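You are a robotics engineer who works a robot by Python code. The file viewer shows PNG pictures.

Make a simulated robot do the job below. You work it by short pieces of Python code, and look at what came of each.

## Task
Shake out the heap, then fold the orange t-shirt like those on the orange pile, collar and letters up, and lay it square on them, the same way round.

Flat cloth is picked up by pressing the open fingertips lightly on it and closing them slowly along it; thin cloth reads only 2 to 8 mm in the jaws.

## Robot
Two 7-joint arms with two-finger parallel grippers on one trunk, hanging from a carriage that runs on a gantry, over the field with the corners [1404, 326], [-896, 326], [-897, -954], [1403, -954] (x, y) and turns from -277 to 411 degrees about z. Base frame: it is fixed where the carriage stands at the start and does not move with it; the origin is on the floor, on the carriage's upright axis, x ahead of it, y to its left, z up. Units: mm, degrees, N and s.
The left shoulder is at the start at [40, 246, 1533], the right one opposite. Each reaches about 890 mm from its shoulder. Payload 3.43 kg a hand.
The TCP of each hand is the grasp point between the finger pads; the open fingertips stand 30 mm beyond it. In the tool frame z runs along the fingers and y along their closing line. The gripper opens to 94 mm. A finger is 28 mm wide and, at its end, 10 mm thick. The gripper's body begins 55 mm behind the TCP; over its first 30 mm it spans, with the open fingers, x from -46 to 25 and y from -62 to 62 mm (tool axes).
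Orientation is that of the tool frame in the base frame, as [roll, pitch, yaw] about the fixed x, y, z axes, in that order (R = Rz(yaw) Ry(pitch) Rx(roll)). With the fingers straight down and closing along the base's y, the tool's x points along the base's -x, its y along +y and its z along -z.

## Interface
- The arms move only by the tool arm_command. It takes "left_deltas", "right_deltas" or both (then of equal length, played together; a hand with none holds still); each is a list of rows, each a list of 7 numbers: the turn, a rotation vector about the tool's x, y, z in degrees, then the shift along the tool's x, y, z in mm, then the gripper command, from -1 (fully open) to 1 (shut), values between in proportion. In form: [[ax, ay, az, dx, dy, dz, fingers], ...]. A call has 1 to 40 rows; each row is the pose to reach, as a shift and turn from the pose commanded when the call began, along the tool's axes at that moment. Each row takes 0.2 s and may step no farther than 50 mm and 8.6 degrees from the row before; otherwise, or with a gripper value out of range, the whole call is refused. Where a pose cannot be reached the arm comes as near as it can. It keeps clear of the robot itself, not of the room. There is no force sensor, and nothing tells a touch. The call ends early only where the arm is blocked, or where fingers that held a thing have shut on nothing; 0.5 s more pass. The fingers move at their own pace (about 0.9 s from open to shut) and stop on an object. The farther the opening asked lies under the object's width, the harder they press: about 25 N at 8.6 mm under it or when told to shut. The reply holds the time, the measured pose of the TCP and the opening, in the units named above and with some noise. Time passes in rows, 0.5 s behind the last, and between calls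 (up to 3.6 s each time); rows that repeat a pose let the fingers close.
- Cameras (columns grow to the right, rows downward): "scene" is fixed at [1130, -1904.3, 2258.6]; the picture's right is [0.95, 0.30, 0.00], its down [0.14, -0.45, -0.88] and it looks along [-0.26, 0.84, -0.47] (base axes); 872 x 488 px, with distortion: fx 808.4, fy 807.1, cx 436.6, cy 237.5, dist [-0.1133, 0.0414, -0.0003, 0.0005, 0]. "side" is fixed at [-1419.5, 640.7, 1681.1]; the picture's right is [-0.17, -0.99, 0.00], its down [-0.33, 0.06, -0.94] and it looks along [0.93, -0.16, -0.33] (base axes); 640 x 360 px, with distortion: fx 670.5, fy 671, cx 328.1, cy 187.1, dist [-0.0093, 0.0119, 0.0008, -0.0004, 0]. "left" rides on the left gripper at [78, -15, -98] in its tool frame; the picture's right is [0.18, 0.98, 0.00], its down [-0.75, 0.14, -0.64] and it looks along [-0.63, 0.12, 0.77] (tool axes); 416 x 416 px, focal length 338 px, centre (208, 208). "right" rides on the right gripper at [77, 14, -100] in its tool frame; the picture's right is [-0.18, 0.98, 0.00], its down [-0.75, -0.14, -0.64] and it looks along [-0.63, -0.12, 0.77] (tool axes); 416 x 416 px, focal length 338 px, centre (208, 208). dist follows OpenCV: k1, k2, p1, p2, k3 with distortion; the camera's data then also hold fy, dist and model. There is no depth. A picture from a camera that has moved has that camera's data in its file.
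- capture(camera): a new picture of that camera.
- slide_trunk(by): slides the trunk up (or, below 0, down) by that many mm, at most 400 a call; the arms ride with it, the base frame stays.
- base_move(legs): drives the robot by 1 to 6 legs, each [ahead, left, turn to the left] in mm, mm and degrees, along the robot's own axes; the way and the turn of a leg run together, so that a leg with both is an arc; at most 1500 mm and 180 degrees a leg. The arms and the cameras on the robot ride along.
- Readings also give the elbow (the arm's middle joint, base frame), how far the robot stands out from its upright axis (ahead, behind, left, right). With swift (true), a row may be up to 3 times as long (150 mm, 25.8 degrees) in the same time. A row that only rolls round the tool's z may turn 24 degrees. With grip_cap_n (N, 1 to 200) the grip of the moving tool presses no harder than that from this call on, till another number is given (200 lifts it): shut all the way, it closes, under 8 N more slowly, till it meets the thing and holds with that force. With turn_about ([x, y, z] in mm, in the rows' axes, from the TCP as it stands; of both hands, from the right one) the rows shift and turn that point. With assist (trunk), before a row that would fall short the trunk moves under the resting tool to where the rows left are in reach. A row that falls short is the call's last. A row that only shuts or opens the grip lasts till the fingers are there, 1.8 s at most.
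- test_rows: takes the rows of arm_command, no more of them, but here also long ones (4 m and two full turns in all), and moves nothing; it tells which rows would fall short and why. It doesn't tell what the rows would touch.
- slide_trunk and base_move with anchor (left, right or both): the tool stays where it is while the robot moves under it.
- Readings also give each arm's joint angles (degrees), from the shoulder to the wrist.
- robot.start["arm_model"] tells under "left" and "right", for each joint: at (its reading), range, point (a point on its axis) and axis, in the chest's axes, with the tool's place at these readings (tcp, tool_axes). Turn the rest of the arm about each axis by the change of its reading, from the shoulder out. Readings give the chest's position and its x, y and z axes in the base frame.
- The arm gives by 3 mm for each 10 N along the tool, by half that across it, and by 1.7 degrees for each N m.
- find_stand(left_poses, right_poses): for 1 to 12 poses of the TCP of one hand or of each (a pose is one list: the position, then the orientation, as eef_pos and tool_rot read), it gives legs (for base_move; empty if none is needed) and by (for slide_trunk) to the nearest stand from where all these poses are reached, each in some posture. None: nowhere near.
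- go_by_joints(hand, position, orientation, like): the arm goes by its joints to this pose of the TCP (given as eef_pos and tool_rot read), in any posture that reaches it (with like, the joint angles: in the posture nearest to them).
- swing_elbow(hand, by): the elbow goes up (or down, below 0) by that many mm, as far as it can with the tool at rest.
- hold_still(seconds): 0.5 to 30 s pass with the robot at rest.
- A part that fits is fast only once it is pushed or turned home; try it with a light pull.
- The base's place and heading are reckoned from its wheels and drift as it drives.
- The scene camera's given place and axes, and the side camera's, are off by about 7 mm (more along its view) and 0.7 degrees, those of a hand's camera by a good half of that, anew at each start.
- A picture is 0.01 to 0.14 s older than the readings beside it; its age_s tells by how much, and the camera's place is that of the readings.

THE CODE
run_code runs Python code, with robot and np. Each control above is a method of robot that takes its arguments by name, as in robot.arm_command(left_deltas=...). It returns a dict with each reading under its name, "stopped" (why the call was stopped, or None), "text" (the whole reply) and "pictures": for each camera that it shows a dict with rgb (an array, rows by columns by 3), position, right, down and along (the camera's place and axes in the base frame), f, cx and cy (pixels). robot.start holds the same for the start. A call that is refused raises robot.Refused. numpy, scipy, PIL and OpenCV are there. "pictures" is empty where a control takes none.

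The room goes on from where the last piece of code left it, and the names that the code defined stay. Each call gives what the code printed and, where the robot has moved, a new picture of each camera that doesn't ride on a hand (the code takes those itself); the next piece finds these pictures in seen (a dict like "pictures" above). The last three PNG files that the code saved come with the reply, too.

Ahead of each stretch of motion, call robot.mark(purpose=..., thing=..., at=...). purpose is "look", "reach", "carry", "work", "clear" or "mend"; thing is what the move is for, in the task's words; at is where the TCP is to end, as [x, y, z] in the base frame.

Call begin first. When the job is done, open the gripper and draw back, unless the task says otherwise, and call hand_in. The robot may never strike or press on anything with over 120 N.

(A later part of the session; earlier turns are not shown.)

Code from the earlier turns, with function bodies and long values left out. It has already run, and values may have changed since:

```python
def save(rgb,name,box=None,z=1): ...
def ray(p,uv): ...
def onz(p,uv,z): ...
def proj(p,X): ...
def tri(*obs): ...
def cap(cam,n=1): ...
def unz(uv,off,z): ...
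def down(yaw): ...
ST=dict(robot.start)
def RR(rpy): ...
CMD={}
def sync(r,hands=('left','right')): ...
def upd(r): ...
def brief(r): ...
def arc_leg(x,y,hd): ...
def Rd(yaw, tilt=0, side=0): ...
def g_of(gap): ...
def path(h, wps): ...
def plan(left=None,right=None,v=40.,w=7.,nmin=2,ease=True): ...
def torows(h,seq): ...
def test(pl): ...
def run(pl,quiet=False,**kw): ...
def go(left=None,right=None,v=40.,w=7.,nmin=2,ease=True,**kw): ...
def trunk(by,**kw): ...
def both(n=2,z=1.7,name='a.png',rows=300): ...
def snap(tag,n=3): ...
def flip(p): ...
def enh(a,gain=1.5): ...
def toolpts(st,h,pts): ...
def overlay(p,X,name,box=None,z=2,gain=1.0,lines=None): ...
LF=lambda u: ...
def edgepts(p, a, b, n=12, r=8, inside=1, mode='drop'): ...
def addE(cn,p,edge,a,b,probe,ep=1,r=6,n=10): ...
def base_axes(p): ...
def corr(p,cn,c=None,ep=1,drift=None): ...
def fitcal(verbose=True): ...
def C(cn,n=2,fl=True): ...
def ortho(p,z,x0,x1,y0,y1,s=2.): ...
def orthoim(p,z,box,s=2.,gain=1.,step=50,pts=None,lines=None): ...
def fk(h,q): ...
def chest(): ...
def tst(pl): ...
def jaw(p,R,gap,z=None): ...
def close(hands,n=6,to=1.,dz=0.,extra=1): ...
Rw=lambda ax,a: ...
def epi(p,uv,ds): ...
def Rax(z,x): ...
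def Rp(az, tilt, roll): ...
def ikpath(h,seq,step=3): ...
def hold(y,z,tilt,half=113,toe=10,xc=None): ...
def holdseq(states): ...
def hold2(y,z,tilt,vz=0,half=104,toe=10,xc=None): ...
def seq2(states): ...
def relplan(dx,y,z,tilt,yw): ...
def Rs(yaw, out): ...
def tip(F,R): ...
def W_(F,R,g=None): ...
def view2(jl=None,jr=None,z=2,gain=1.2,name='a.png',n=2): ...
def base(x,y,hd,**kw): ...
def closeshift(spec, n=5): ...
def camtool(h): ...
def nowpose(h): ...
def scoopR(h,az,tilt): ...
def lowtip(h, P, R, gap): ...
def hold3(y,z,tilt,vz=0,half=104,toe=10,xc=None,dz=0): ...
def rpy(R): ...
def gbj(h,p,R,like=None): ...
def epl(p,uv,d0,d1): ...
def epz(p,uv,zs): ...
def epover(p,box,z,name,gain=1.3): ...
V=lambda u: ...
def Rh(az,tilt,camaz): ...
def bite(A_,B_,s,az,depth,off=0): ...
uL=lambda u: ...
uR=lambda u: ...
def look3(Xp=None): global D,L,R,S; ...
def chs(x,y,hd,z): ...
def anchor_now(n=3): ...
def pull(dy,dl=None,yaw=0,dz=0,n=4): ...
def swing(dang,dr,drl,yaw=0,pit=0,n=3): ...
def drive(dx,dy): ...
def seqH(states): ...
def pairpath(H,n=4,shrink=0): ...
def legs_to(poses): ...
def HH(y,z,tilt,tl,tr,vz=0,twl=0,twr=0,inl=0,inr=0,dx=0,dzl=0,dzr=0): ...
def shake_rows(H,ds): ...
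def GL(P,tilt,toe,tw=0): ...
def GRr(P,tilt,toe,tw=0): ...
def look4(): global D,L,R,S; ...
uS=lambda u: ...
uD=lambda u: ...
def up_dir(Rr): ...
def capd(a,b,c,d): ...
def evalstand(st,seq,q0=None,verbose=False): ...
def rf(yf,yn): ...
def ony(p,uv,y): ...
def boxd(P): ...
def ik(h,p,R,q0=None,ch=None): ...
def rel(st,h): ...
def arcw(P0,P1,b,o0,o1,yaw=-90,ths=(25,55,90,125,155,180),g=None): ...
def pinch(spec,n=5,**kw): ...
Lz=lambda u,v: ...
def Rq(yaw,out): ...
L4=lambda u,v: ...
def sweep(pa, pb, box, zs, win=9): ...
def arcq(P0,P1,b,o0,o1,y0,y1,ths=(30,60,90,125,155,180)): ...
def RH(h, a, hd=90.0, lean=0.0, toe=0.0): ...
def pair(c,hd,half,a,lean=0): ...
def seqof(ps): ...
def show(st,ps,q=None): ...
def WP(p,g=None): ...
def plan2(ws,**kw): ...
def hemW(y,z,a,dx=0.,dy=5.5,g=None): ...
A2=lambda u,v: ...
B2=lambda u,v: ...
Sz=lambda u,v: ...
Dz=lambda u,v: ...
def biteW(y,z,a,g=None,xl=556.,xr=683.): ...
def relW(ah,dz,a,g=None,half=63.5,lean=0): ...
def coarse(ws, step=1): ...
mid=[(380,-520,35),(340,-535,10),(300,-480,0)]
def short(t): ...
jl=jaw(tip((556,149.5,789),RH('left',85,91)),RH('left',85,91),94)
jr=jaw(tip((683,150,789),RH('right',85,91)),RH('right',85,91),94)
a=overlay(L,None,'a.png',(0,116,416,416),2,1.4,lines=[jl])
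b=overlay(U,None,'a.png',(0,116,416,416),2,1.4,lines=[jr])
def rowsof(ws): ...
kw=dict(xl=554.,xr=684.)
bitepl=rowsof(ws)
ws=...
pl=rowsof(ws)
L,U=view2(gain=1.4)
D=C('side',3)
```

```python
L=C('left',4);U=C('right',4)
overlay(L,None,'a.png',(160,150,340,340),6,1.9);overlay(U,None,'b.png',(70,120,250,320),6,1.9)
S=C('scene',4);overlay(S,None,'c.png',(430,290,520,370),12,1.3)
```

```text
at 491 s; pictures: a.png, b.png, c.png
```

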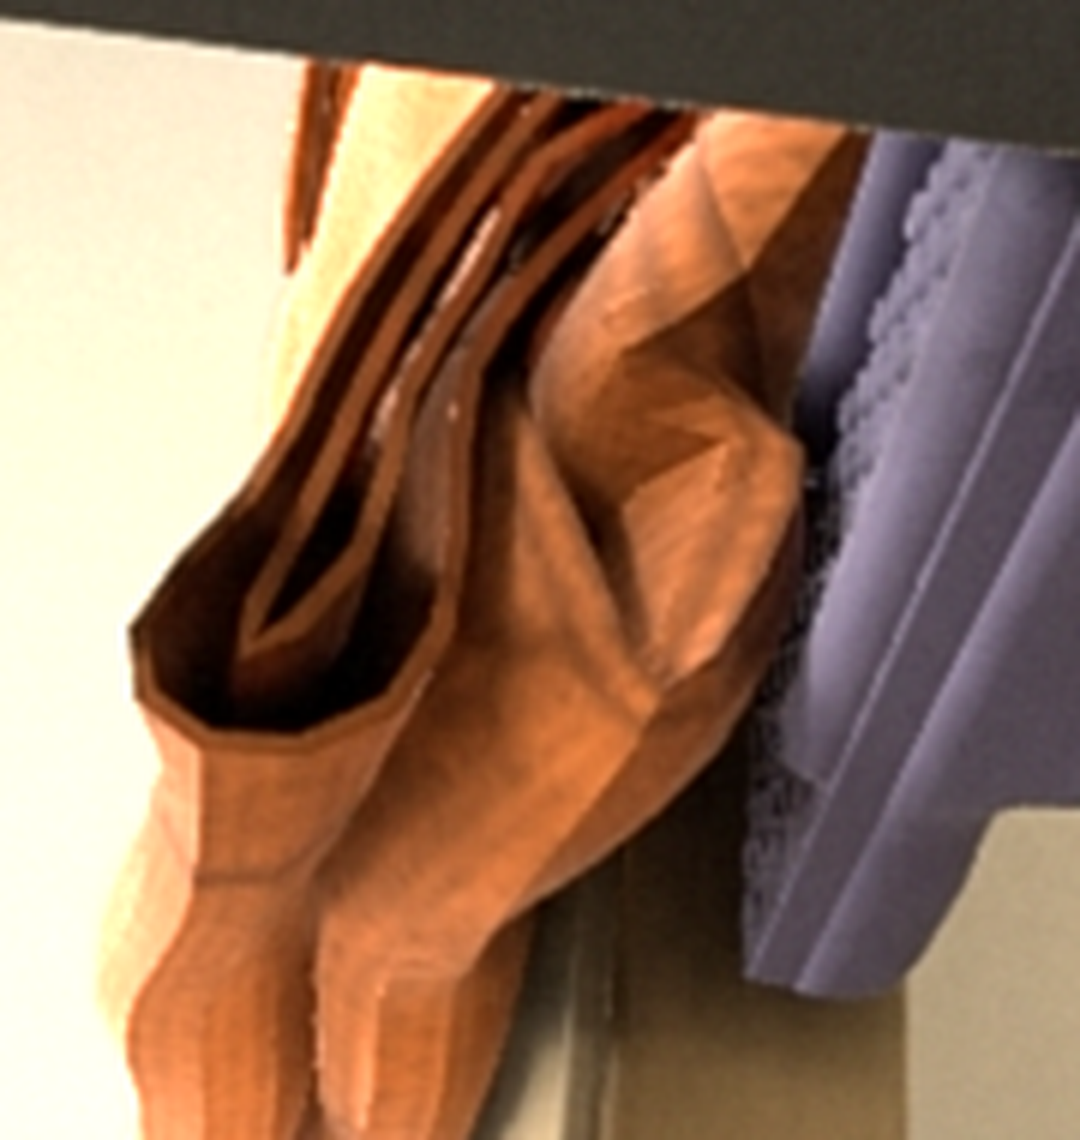

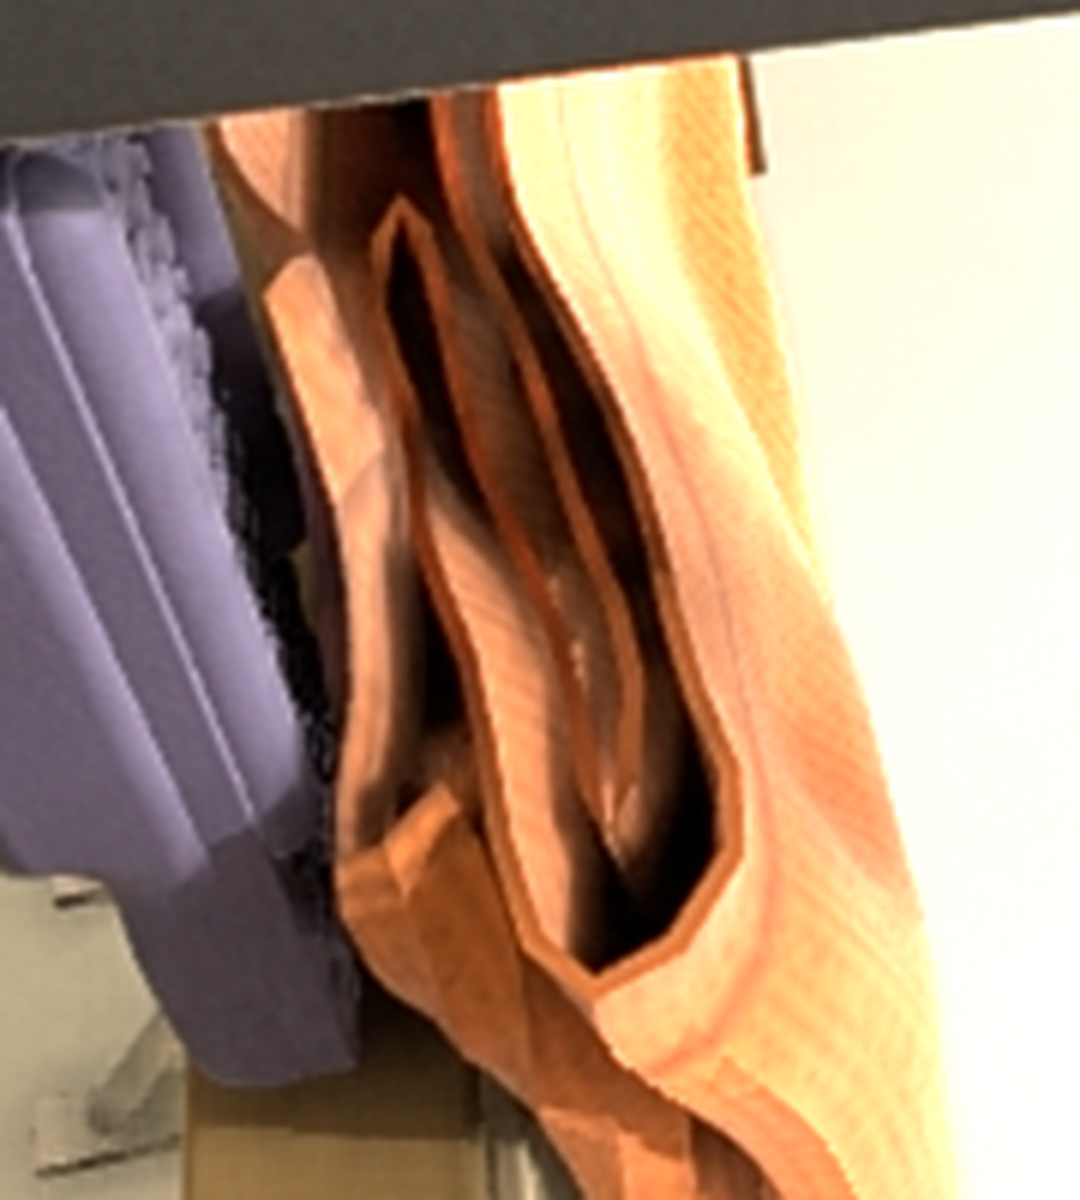

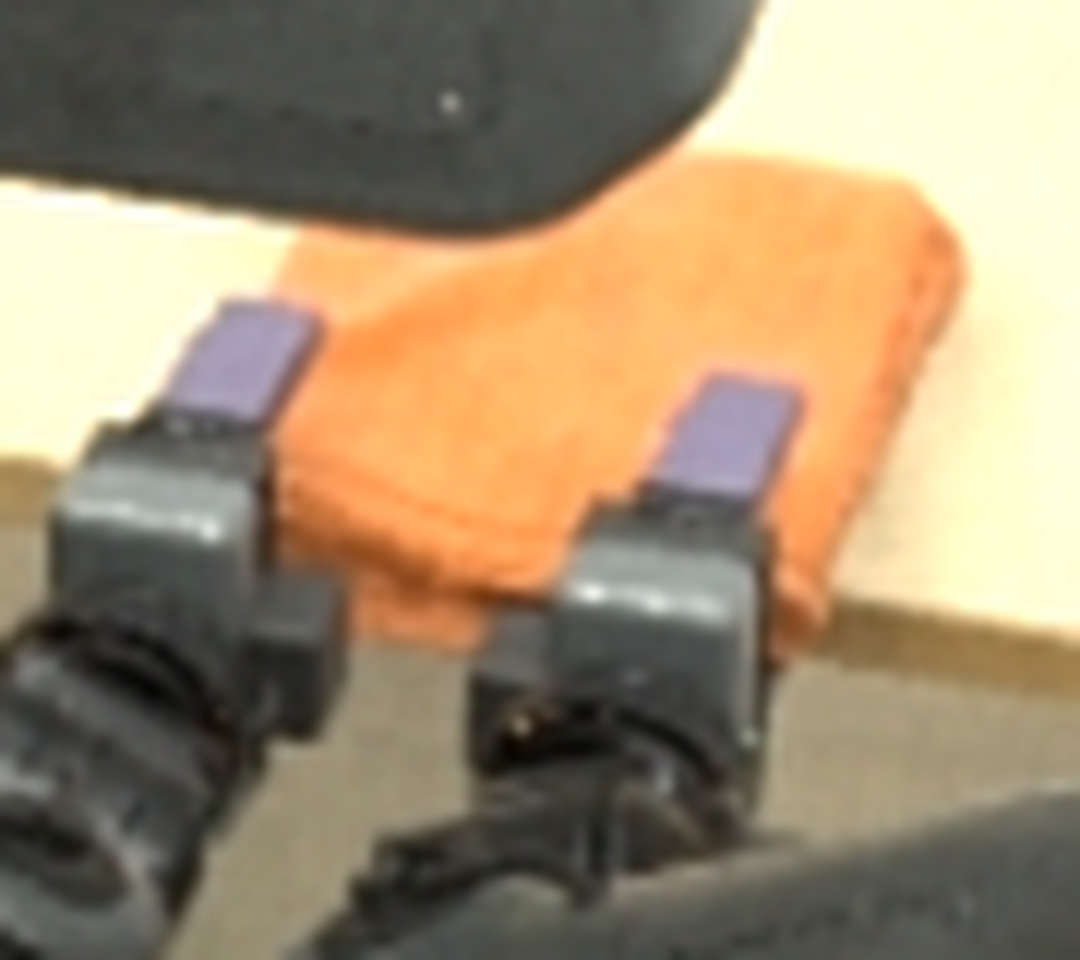

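```python
def bw(yl,yr,z,a,g=None): return {'left':W_((554,yl,z),RH('left',a,91),g),'right':W_((684,yr,z),RH('right',a,91),g)}
ws=[bw(147.5,150,822,85,g_of(54)),bw(145,148.5,820,85,g_of(42)),bw(144.5,147.5,815,85,g_of(24)),bw(144.5,147.5,811,85,g_of(8)),bw(144.5,147.5,808,85,1.)]
pl=rowsof(ws); print(tst(pl)); run(pl,grip_cap_n=16)
L,U=view2(gain=1.5); D=C('side',3); overlay(D,None,'b.png',(300,190,430,280),10,1.3)
```

```text
every row is in reach
left err [ 0.4  0.3 -0.2] 0.2
right err [-0.7  0.1 -0.3] 0.1
t 492.4 stopped None
  left [554.9, 114.9, 810.4] [95.1, -0.2, -179.0] gap 25.7 q [-6.6, 7.4, -66.7, 68.2, 68.3, 10.1, -62.6] el [357.0, -236.0, 1019.0]
  right [683.8, 117.7, 810.3] [-95.1, 0.1, 1.0] gap 26.0 q [-7.0, 9.7, -66.5, 69.9, 69.3, 9.2, -61.3] el [894.0, -222.0, 1020.0]
  base [615.4, -242.6, 91.5] chest [618.9, -241.8, 1358.1]
at 493 s; pictures: scene, side, a.png, b.png
```

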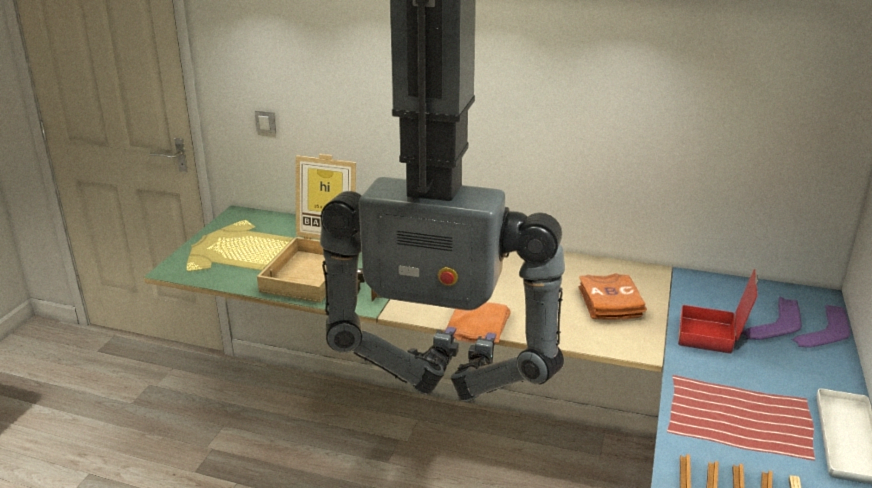

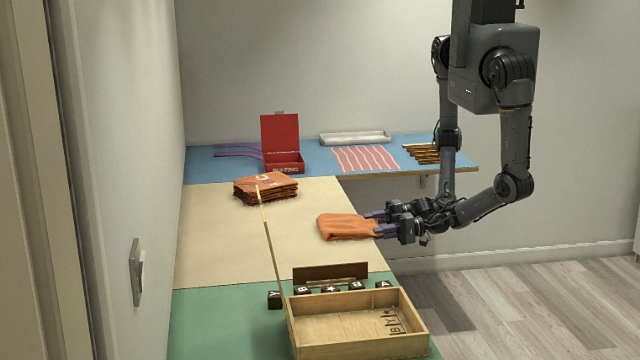

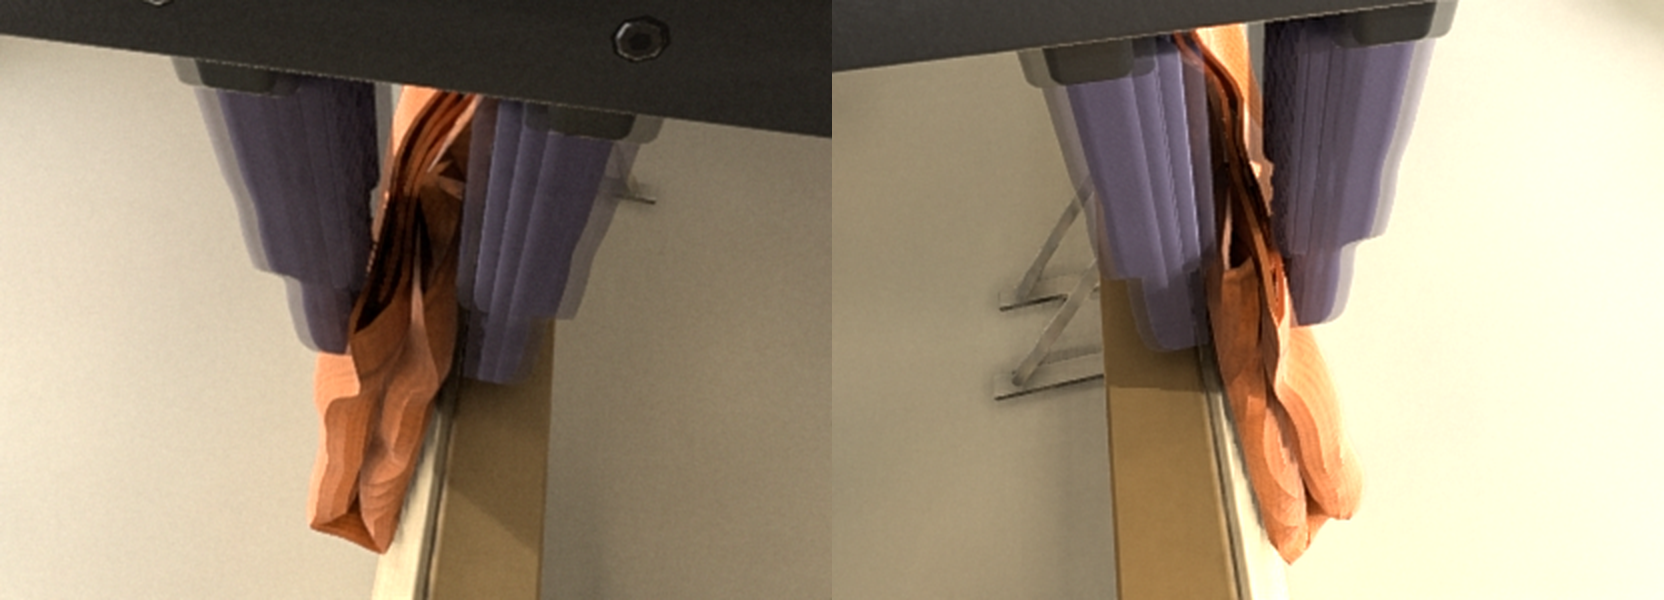

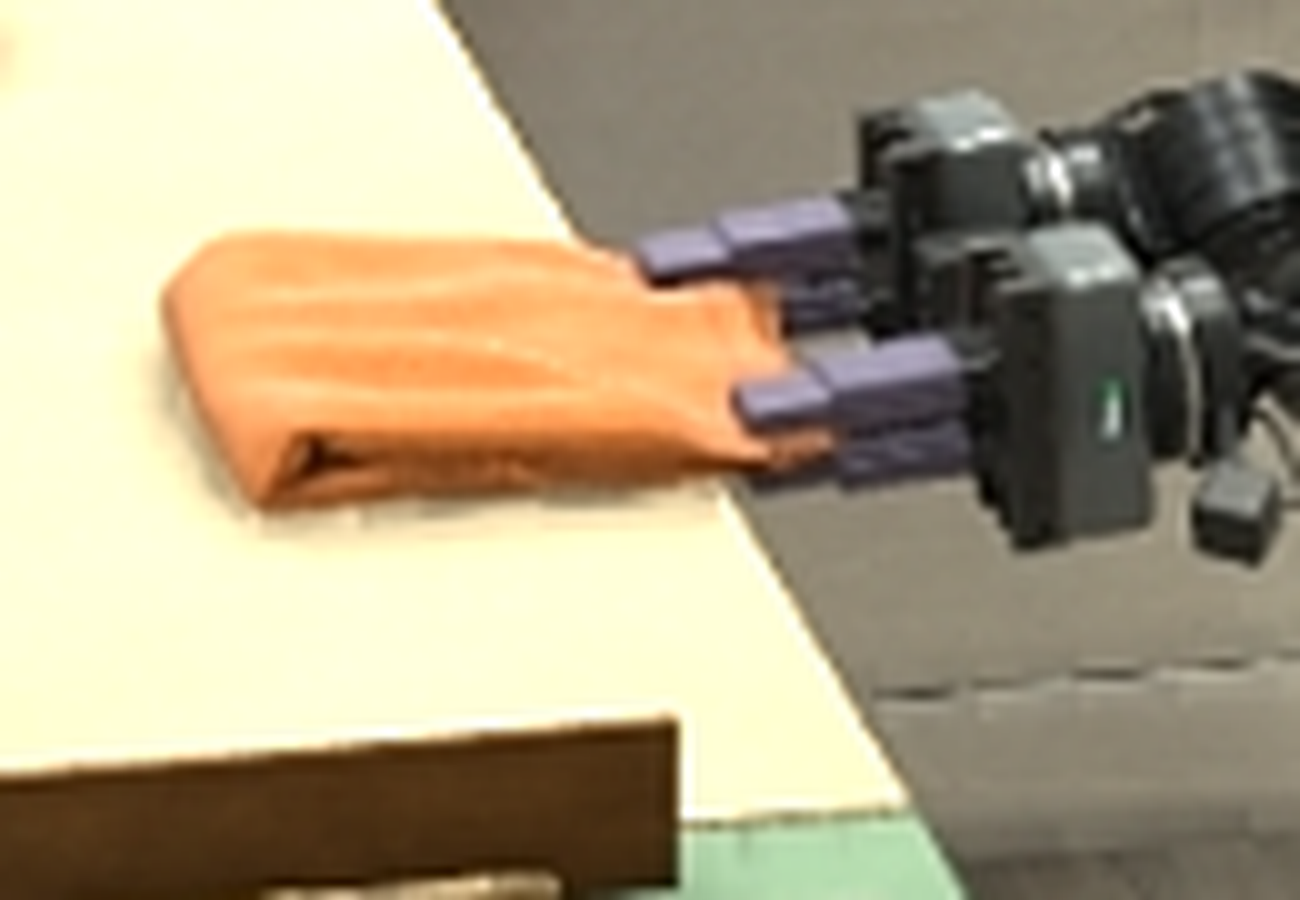

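```python
r=robot.capture(camera='left'); print(r['text'][:600])
L,U=view2(gain=1.5)
```

```text
taken
at 493 s; pictures: a.png
```

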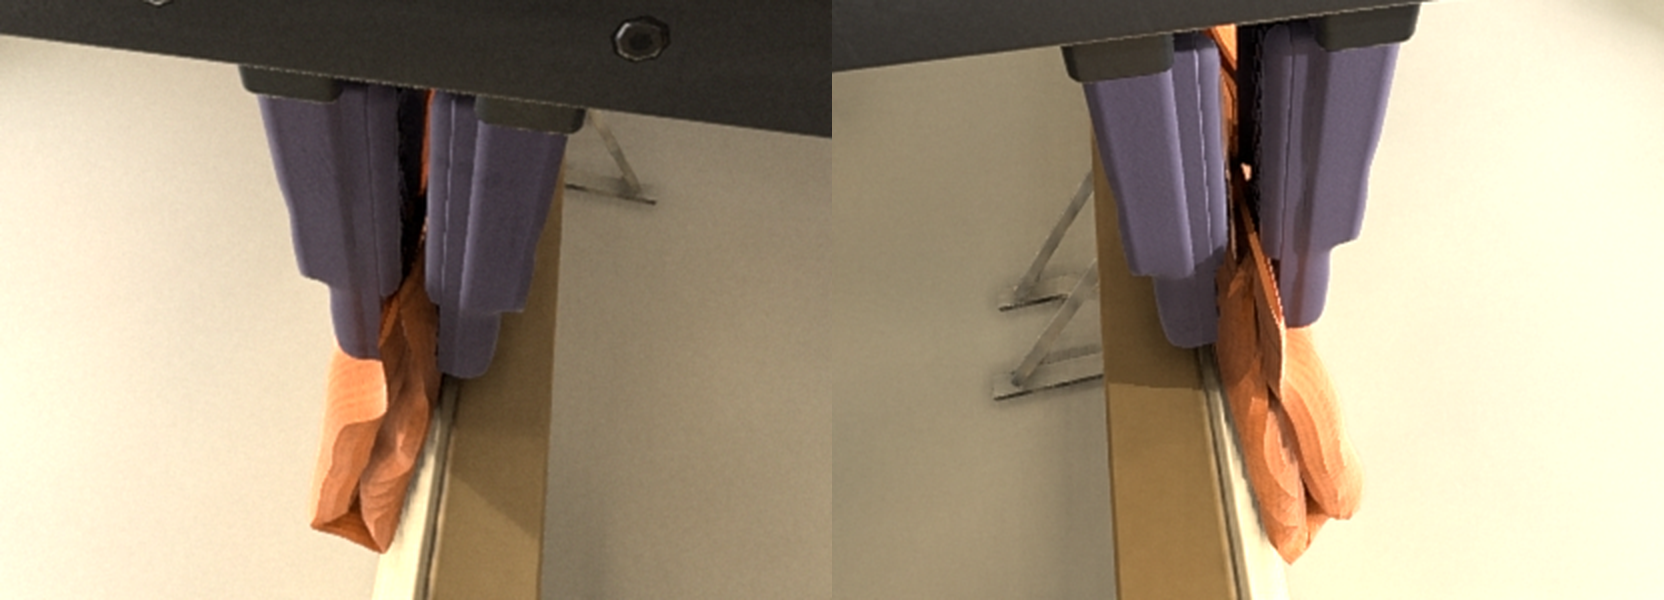

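```python
run({h:[CMD[h]+(1.,)] for h in ('left','right')})
L,U=view2(gain=1.5)
lift=[bw(146,149,825,78),bw(152,155,850,68),bw(158,161,872,58)]
ws=lift+[relW(*m,half=65) for m in mid]
print(tst(coarse(ws,4)))
```

```text
left err [ 0.3  0.5 -0.1] 0.1
right err [-0.7  0.3 -0.3] 0.1
t 494.0 stopped None
  left [554.8, 115.1, 810.5] [95.0, -0.1, -179.0] gap 8.7 q [-6.6, 7.4, -66.6, 68.2, 68.3, 10.2, -62.5] el [357.0, -236.0, 1019.0]
  right [683.8, 117.9, 810.3] [-95.0, 0.1, 1.0] gap 10.2 q [-7.0, 9.7, -66.5, 69.9, 69.3, 9.3, -61.3] el [894.0, -222.0, 1020.0]
  base [615.4, -242.6, 91.5] chest [618.9, -241.7, 1358.1]
every row is in reach
at 494 s; pictures: scene, side, a.png
```

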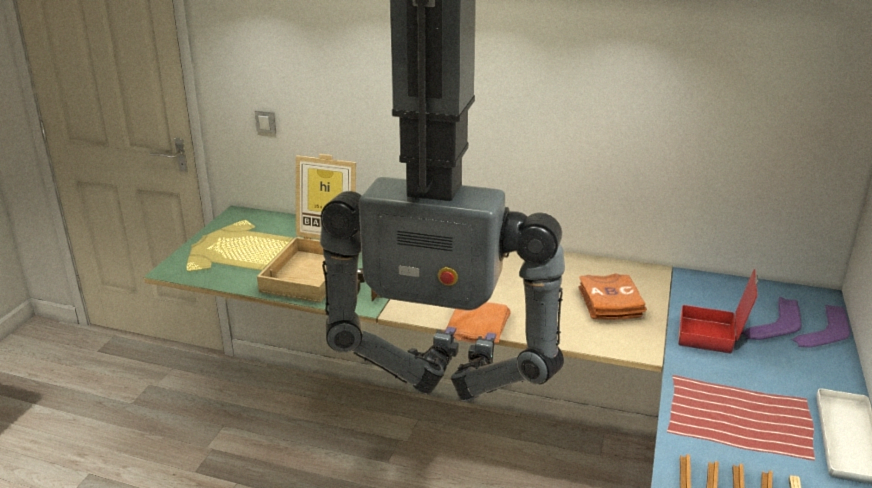

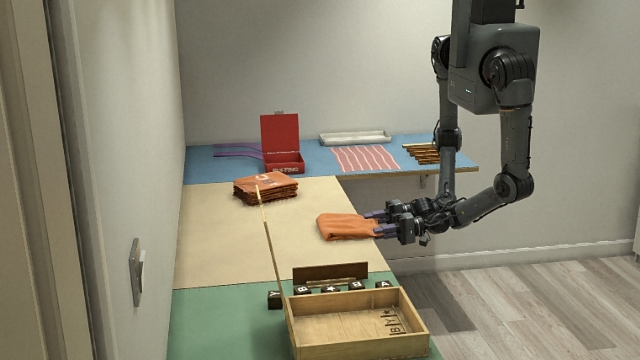

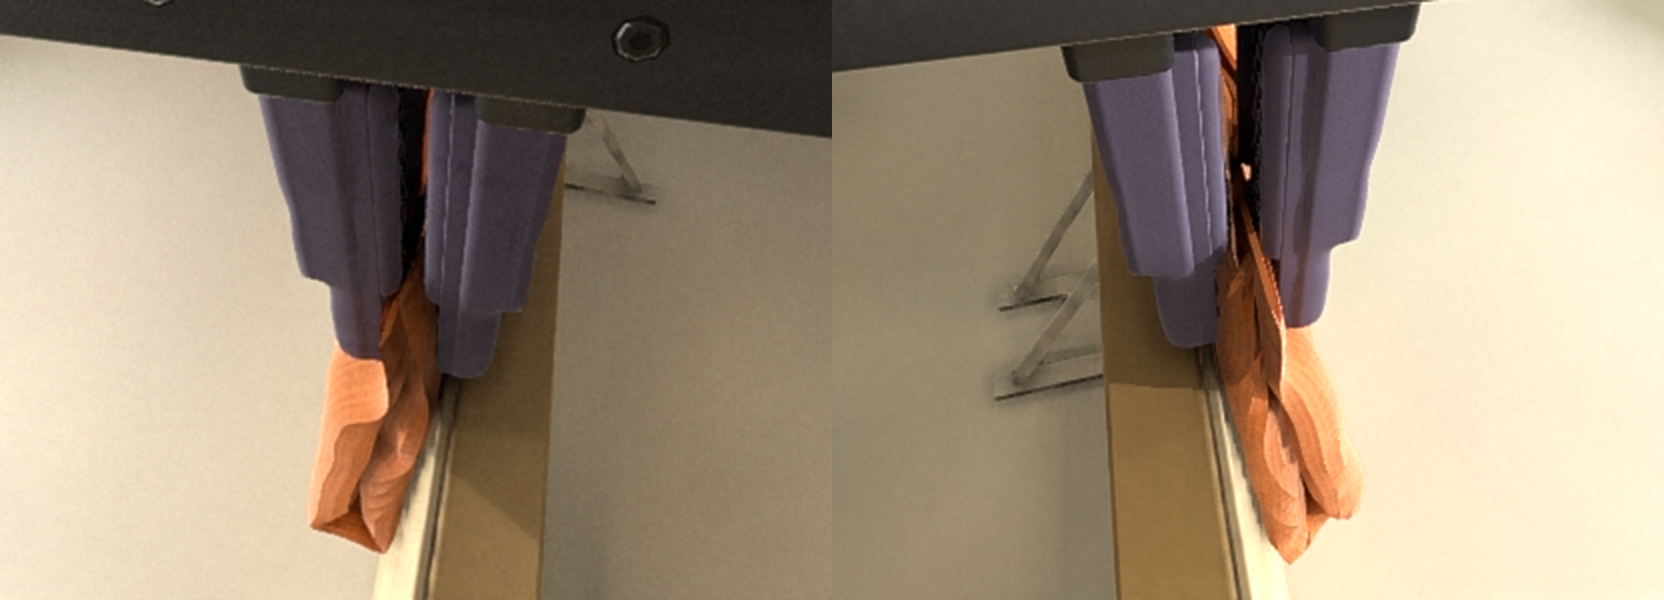

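```python
robot.mark(purpose='carry',thing='folded orange t-shirt to the orange pile',at=[1000,520,895])
pl=plan2(lift,v=22,w=6); print(tst(pl)); run(pl)
D=C('side',2); a=overlay(D,None,'b.png',(290,150,440,270),6,1.3)
trunk(175)
D=C('side',3); b=overlay(D,None,'b.png',(290,130,440,250),6,1.3); save(np.hstack([np.array(a),np.array(b)]),'b.png')
L,U=view2(gain=1.3)
```

```text
every row is in reach
left err [-0.1 -0.1 -0.4] 0.3
right err [-0.9 -0.1  0.1] 0.1
t 495.8 stopped None
  left [554.3, 132.5, 887.5] [122.0, 0.3, -179.1] gap 8.7 q [-6.5, 16.3, -63.7, 106.1, 62.7, -32.5, -87.5] el [304.0, -235.0, 1025.0]
  right [683.5, 135.5, 888.0] [-121.9, 0.0, 1.1] gap 9.9 q [-7.5, 18.6, -62.5, 107.9, 63.0, -32.6, -86.9] el [947.0, -221.0, 1029.0]
  base [615.4, -242.6, 91.5] chest [618.9, -241.7, 1357.9]
t 498.4 stopped None
  left [555.0, 132.5, 1062.0] [122.0, 0.4, -179.1] gap 8.7 q [-6.5, 16.2, -63.7, 106.0, 62.7, -32.4, -87.5] el [305.0, -235.0, 1200.0]
  right [683.7, 135.5, 1061.7] [-121.9, 0.0, 1.0] gap 9.9 q [-6.8, 19.0, -63.3, 107.6, 63.4, -32.9, -86.3] el [948.0, -217.0, 1204.0]
  base [615.4, -242.6, 91.5] chest [619.0, -241.8, 1532.8]
at 499 s; pictures: scene, side, b.png, a.png
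```

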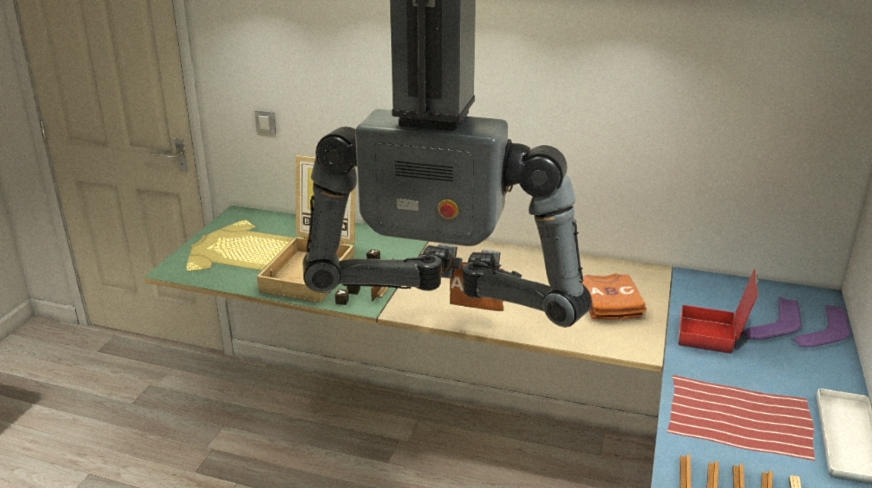

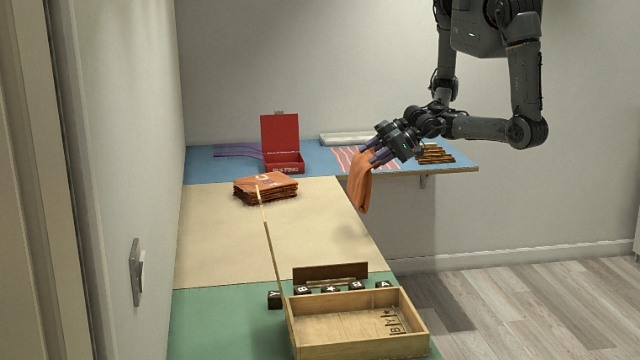

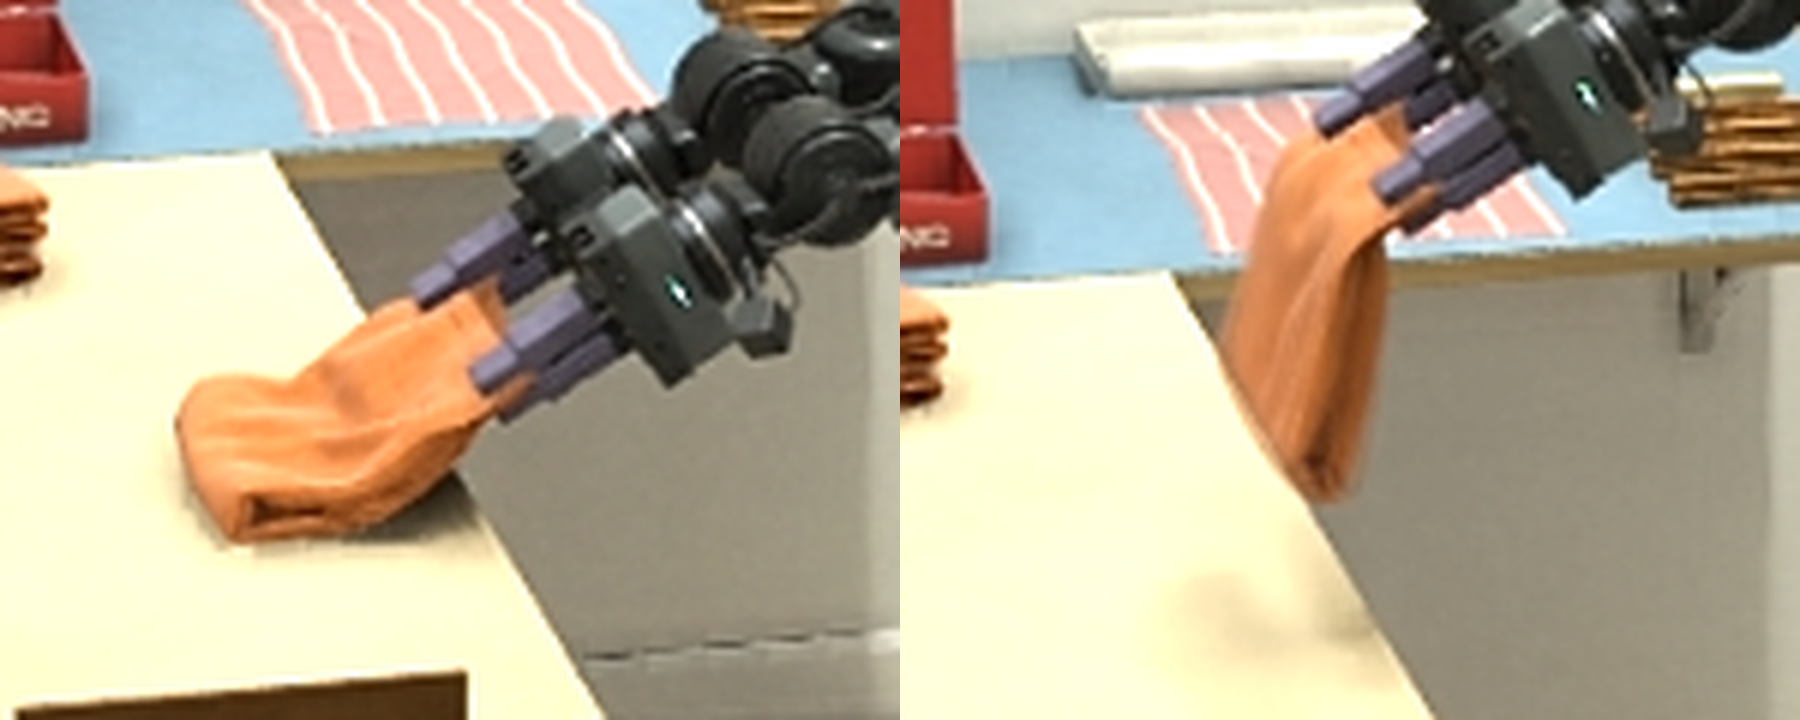

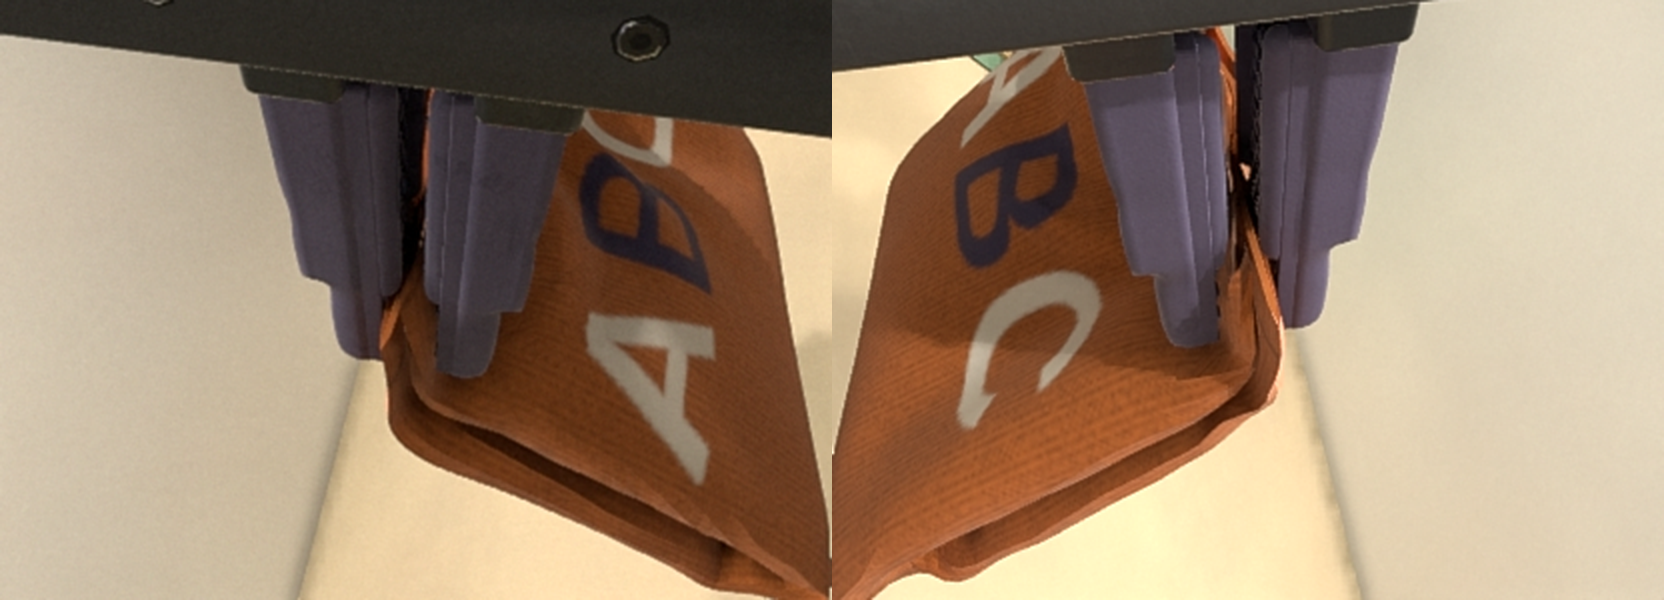

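```python
S=C('scene',3);D=C('side',3)
print('lid',tri((S,(754.5,270)),(D,(261,115.5))),tri((S,(757,292)),(D,(297.5,114))))
mid=[(385,-510,38),(345,-530,12),(290,-490,0)]
for ah in (75,90,105):
  for af in (-45,-38):
    lay=[(ah,-483,-3),(ah,-507,-3),(ah+107,-553,af*.35),(ah+140,-605,af*.75),(ah+148,-655,af),(ah+185,-635,af+8),(ah+205,-590,af+22)]
    ws=[relW(*m,half=65) for m in mid+lay]
    print(ah,af,short(tst(coarse(ws,4))))
```

```text
lid (array([1450.3,  435.9, 1016.1]), [1.9, 1.9]) (array([1447.5,  278.2, 1021.5]), [7.9, 7.9])
75 -45 left row 16, 17  the arm would meet the robot's body 44.0 mm and 0.0 | right row 16  the arm would meet the robot's body 17.0 mm and 0.0
75 -38 left row 16, 17  the arm would meet the robot's body 44.0 mm and 0.0 | right row 16  the arm would meet the robot's body 17.0 mm and 0.0
90 -45 left row 16, 32, 33  the arm would meet the robot's body 34.0 mm and 1.0 | right row 32, 33  the arm would meet the robot's body 5.0 mm and 1.0
90 -38 left row 16  the arm would meet the robot's body 12.0 mm and 0.0
105 -45 left row 32, 33, 34, 35  the arm would meet the robot's body 11.0 mm and 2.0 | right row 32, 33, 34, 35  the arm would meet the robot's body 11.0 mm and 2.0
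105 -38 OK
at 499 s; pictures: scene, side
```

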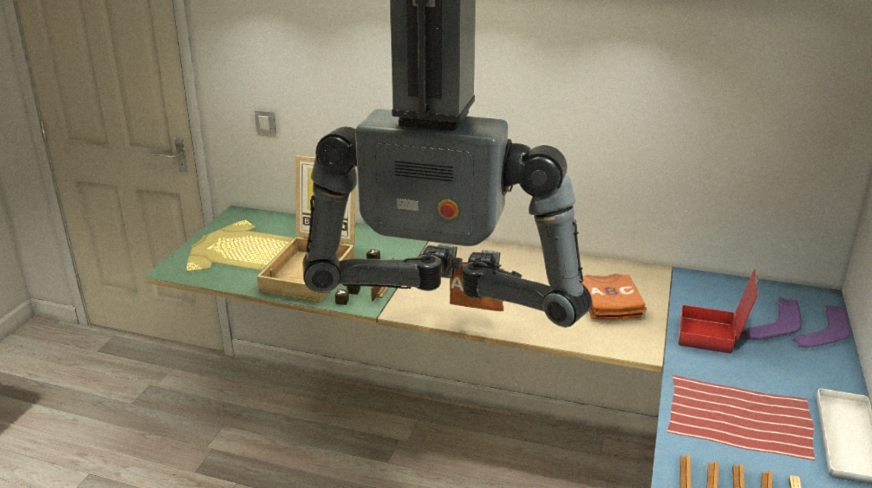

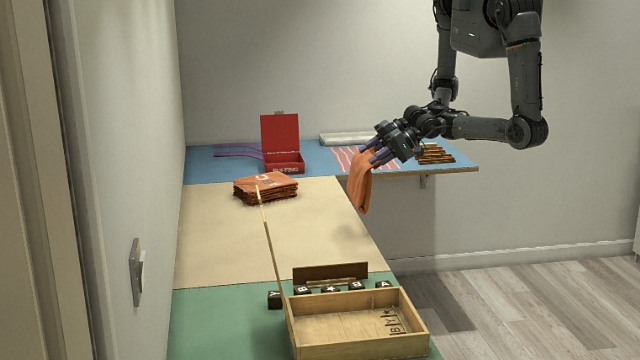

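```python
ws=[relW(*m,half=65) for m in mid+[(200,-484,-1),(112,-483,-2)]]
pl=plan2(ws,v=38,w=7); t=tst(pl); print(len(pl['left']),t)
assert 'every row' in t
run(pl)
u=np.array([np.cos(np.radians(112)),np.sin(np.radians(112)),0]); e=np.array([u[1],-u[0],0]); pc=np.array([1018,456,0.])
b=pc-u*197-e*2; print(b,arc_leg(b[0],b[1],112))
D=C('side',3);S=C('scene',3)
```

```text
14 every row is in reach
left err [-0.4  0.3  0.1] 0.3
right err [1.  0.1 1.2] 0.3
t 503.9 stopped None
  left [550.7, -130.2, 1079.9] [-178.1, -0.3, -178.5] gap 8.4 q [2.6, 33.7, -85.3, 133.8, 33.5, -102.9, -37.0] el [209.0, -198.0, 1234.0]
  right [682.0, -127.0, 1081.0] [178.1, 0.2, 1.7] gap 9.3 q [0.7, 34.3, -83.3, 134.4, 31.7, -102.2, -36.6] el [1029.0, -182.0, 1236.0]
  base [615.4, -242.5, 91.5] chest [619.0, -241.7, 1533.0]
[1089.94313119  272.59556746    0.        ] [409.84781263832383, -572.5433177237778, 20.5]
at 504 s; pictures: scene, side
```

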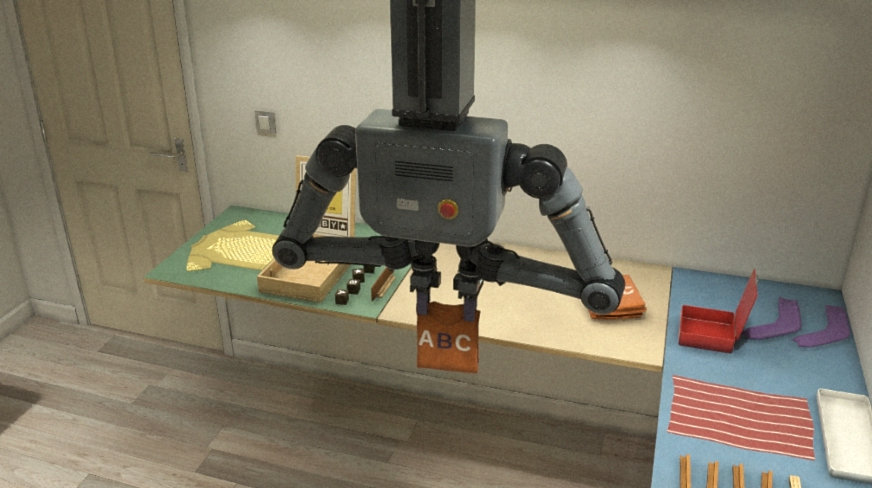

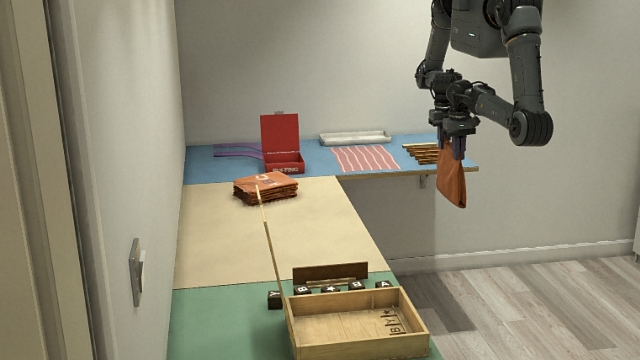

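```python
overlay(S,None,'c.png',(400,280,500,385),9,1.3);overlay(D,None,'b.png',(420,120,500,220),9,1.3)
print(ony(S,(417,367),-131),ony(S,(478,373),-131))
L,U=view2(gain=1.4)
```

```text
[ 531. -131.  857.] [ 711. -131.  875.]
at 504 s; pictures: c.png, b.png, a.png
```

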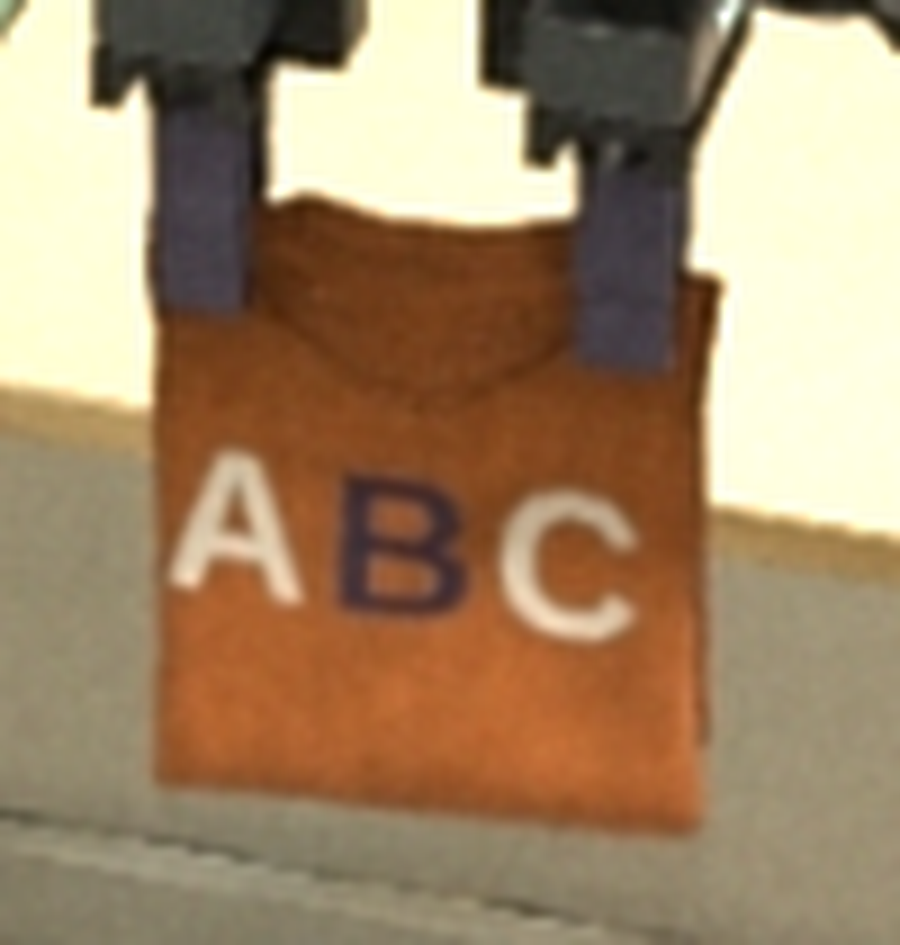

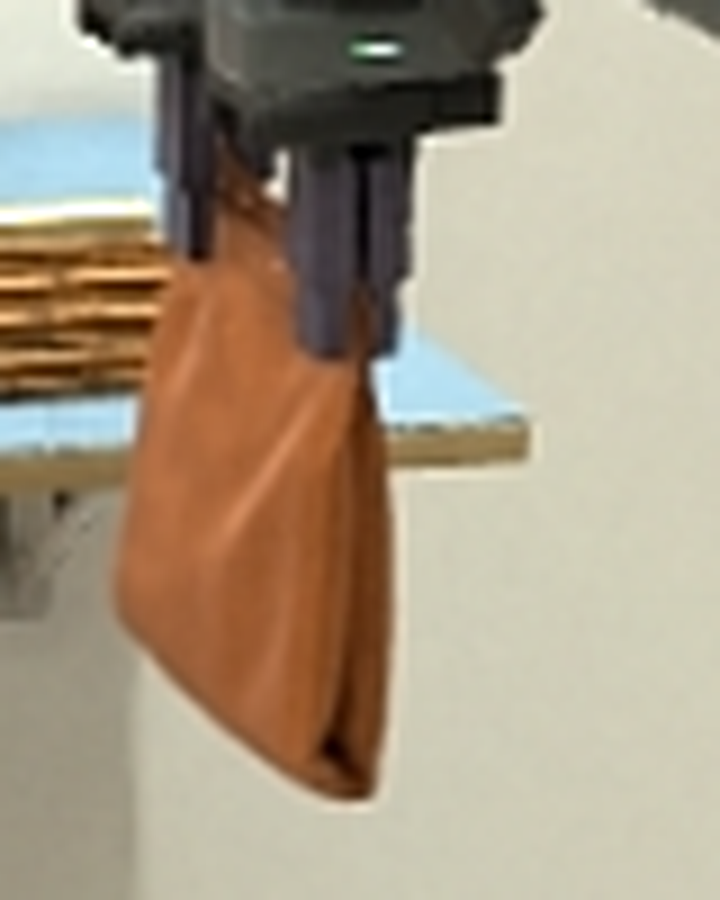

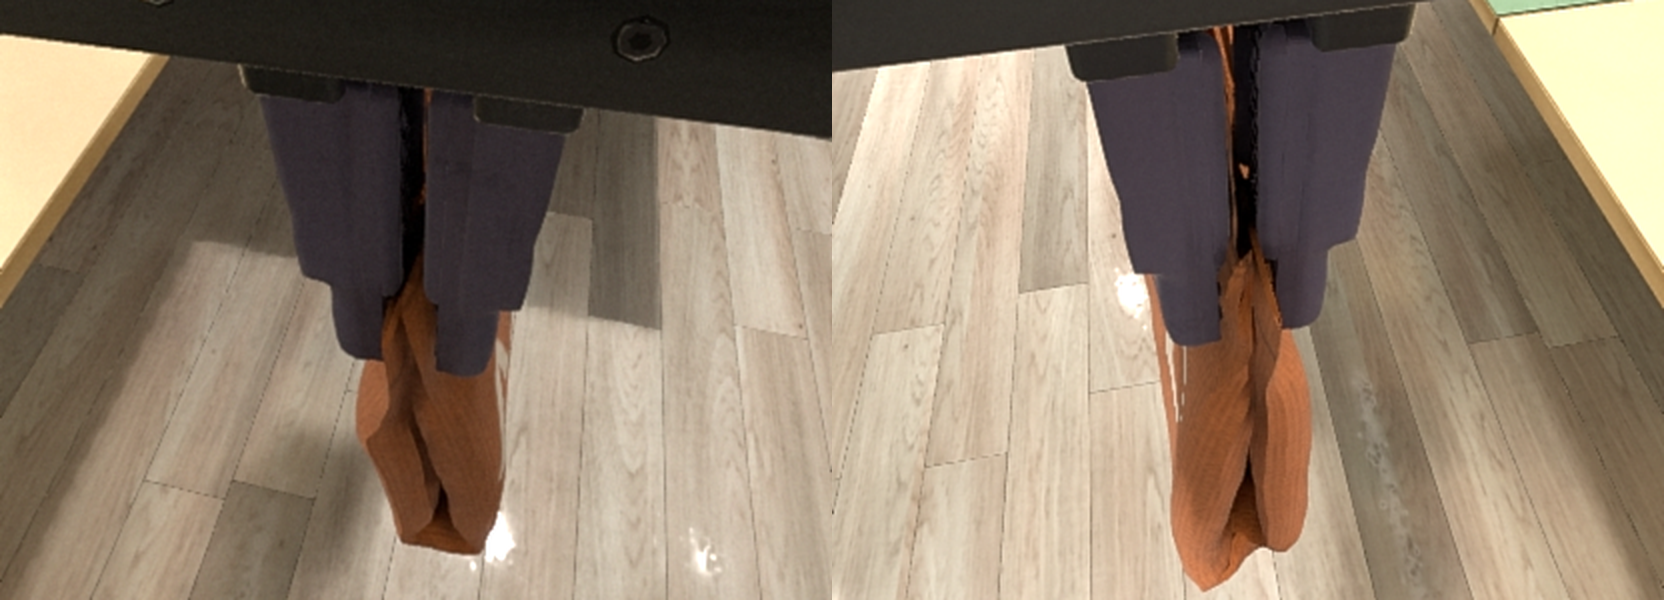

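```python
Sz=lambda u,v:unz((u,v),(400,280),9); Dz=lambda u,v:unz((u,v),(420,120),9)
print('BL',tri((S,Sz(155,780)),(D,Dz(372,797)),(L,A2(482,553))),tri((S,Sz(155,780)),(D,Dz(372,797))))
print('BR',tri((S,Sz(700,832)),(U,B2(1203,590))))
print('TR',tri((S,Sz(720,283)),(U,B2(1232,265))))
for h in ('left','right'): print(toolpts(ST,h,[0,0,30]).round(1))
print(proj(S,[toolpts(ST,h,[0,0,30])+[0,-14,0] for h in ('left','right')]),Sz(203,312),Sz(627,372))
```

```text
BL (array([ 542.1, -158.4,  881. ]), [2.1, 7.5, 6.6]) (array([ 540.1, -152.2,  879.5]), [3.2, 3.2])
BR (array([ 714. , -152.6,  895. ]), [0.1, 0.1])
TR (array([ 706. , -130.6, 1084. ]), [4.5, 4.5])
[ 550.6 -131.2 1049.9]
[ 681.9 -128.  1051. ]
[[421.33723548 314.08424916]
 [468.2669885  320.94858481]] (422.1111111111111, 314.22222222222223) (469.22222222222223, 320.8888888888889)
at 504 s; pictures: none, as the robot has not moved
```

```python
base(b[0],b[1],112)
for h in ('left','right'): print(toolpts(ST,h,[0,0,30]).round(1))
PC=np.array([(901,516,858),(1065,576,858),(1133,402,858),(976,332,858),(901,516,858)],float)
L=C('left',1);U=C('right',1);S=C('scene',2);D=C('side',2)
a=overlay(L,None,'a.png',(0,116,416,416),2,1.3,lines=[PC]);b_=overlay(U,None,'a.png',(0,116,416,416),2,1.3,lines=[PC]);save(np.hstack([np.array(a),np.array(b_)]),'a.png')
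overlay(S,None,'c.png',(550,230,680,335),8,1.2,lines=[PC]);overlay(D,None,'b.png',(220,110,330,220),8,1.3,lines=[PC])
```

```text
t 508.3 stopped None
  left [980.7, 357.2, 1079.8] [-178.0, -0.3, -157.3] gap 8.4 q [2.5, 33.7, -85.2, 133.8, 33.5, -102.9, -37.1] el [687.0, 170.0, 1234.0]
  right [1101.8, 407.1, 1080.8] [178.0, 0.2, 22.9] gap 8.7 q [0.7, 34.2, -83.4, 134.3, 31.6, -102.1, -36.4] el [1445.0, 482.0, 1235.0]
  base [1085.0, 277.2, 113.1] chest [1084.7, 278.1, 1533.0]
[ 981.   356.2 1049.8]
[1102.1  406.1 1050.8]
at 509 s; pictures: scene, side, a.png, c.png, b.png
```

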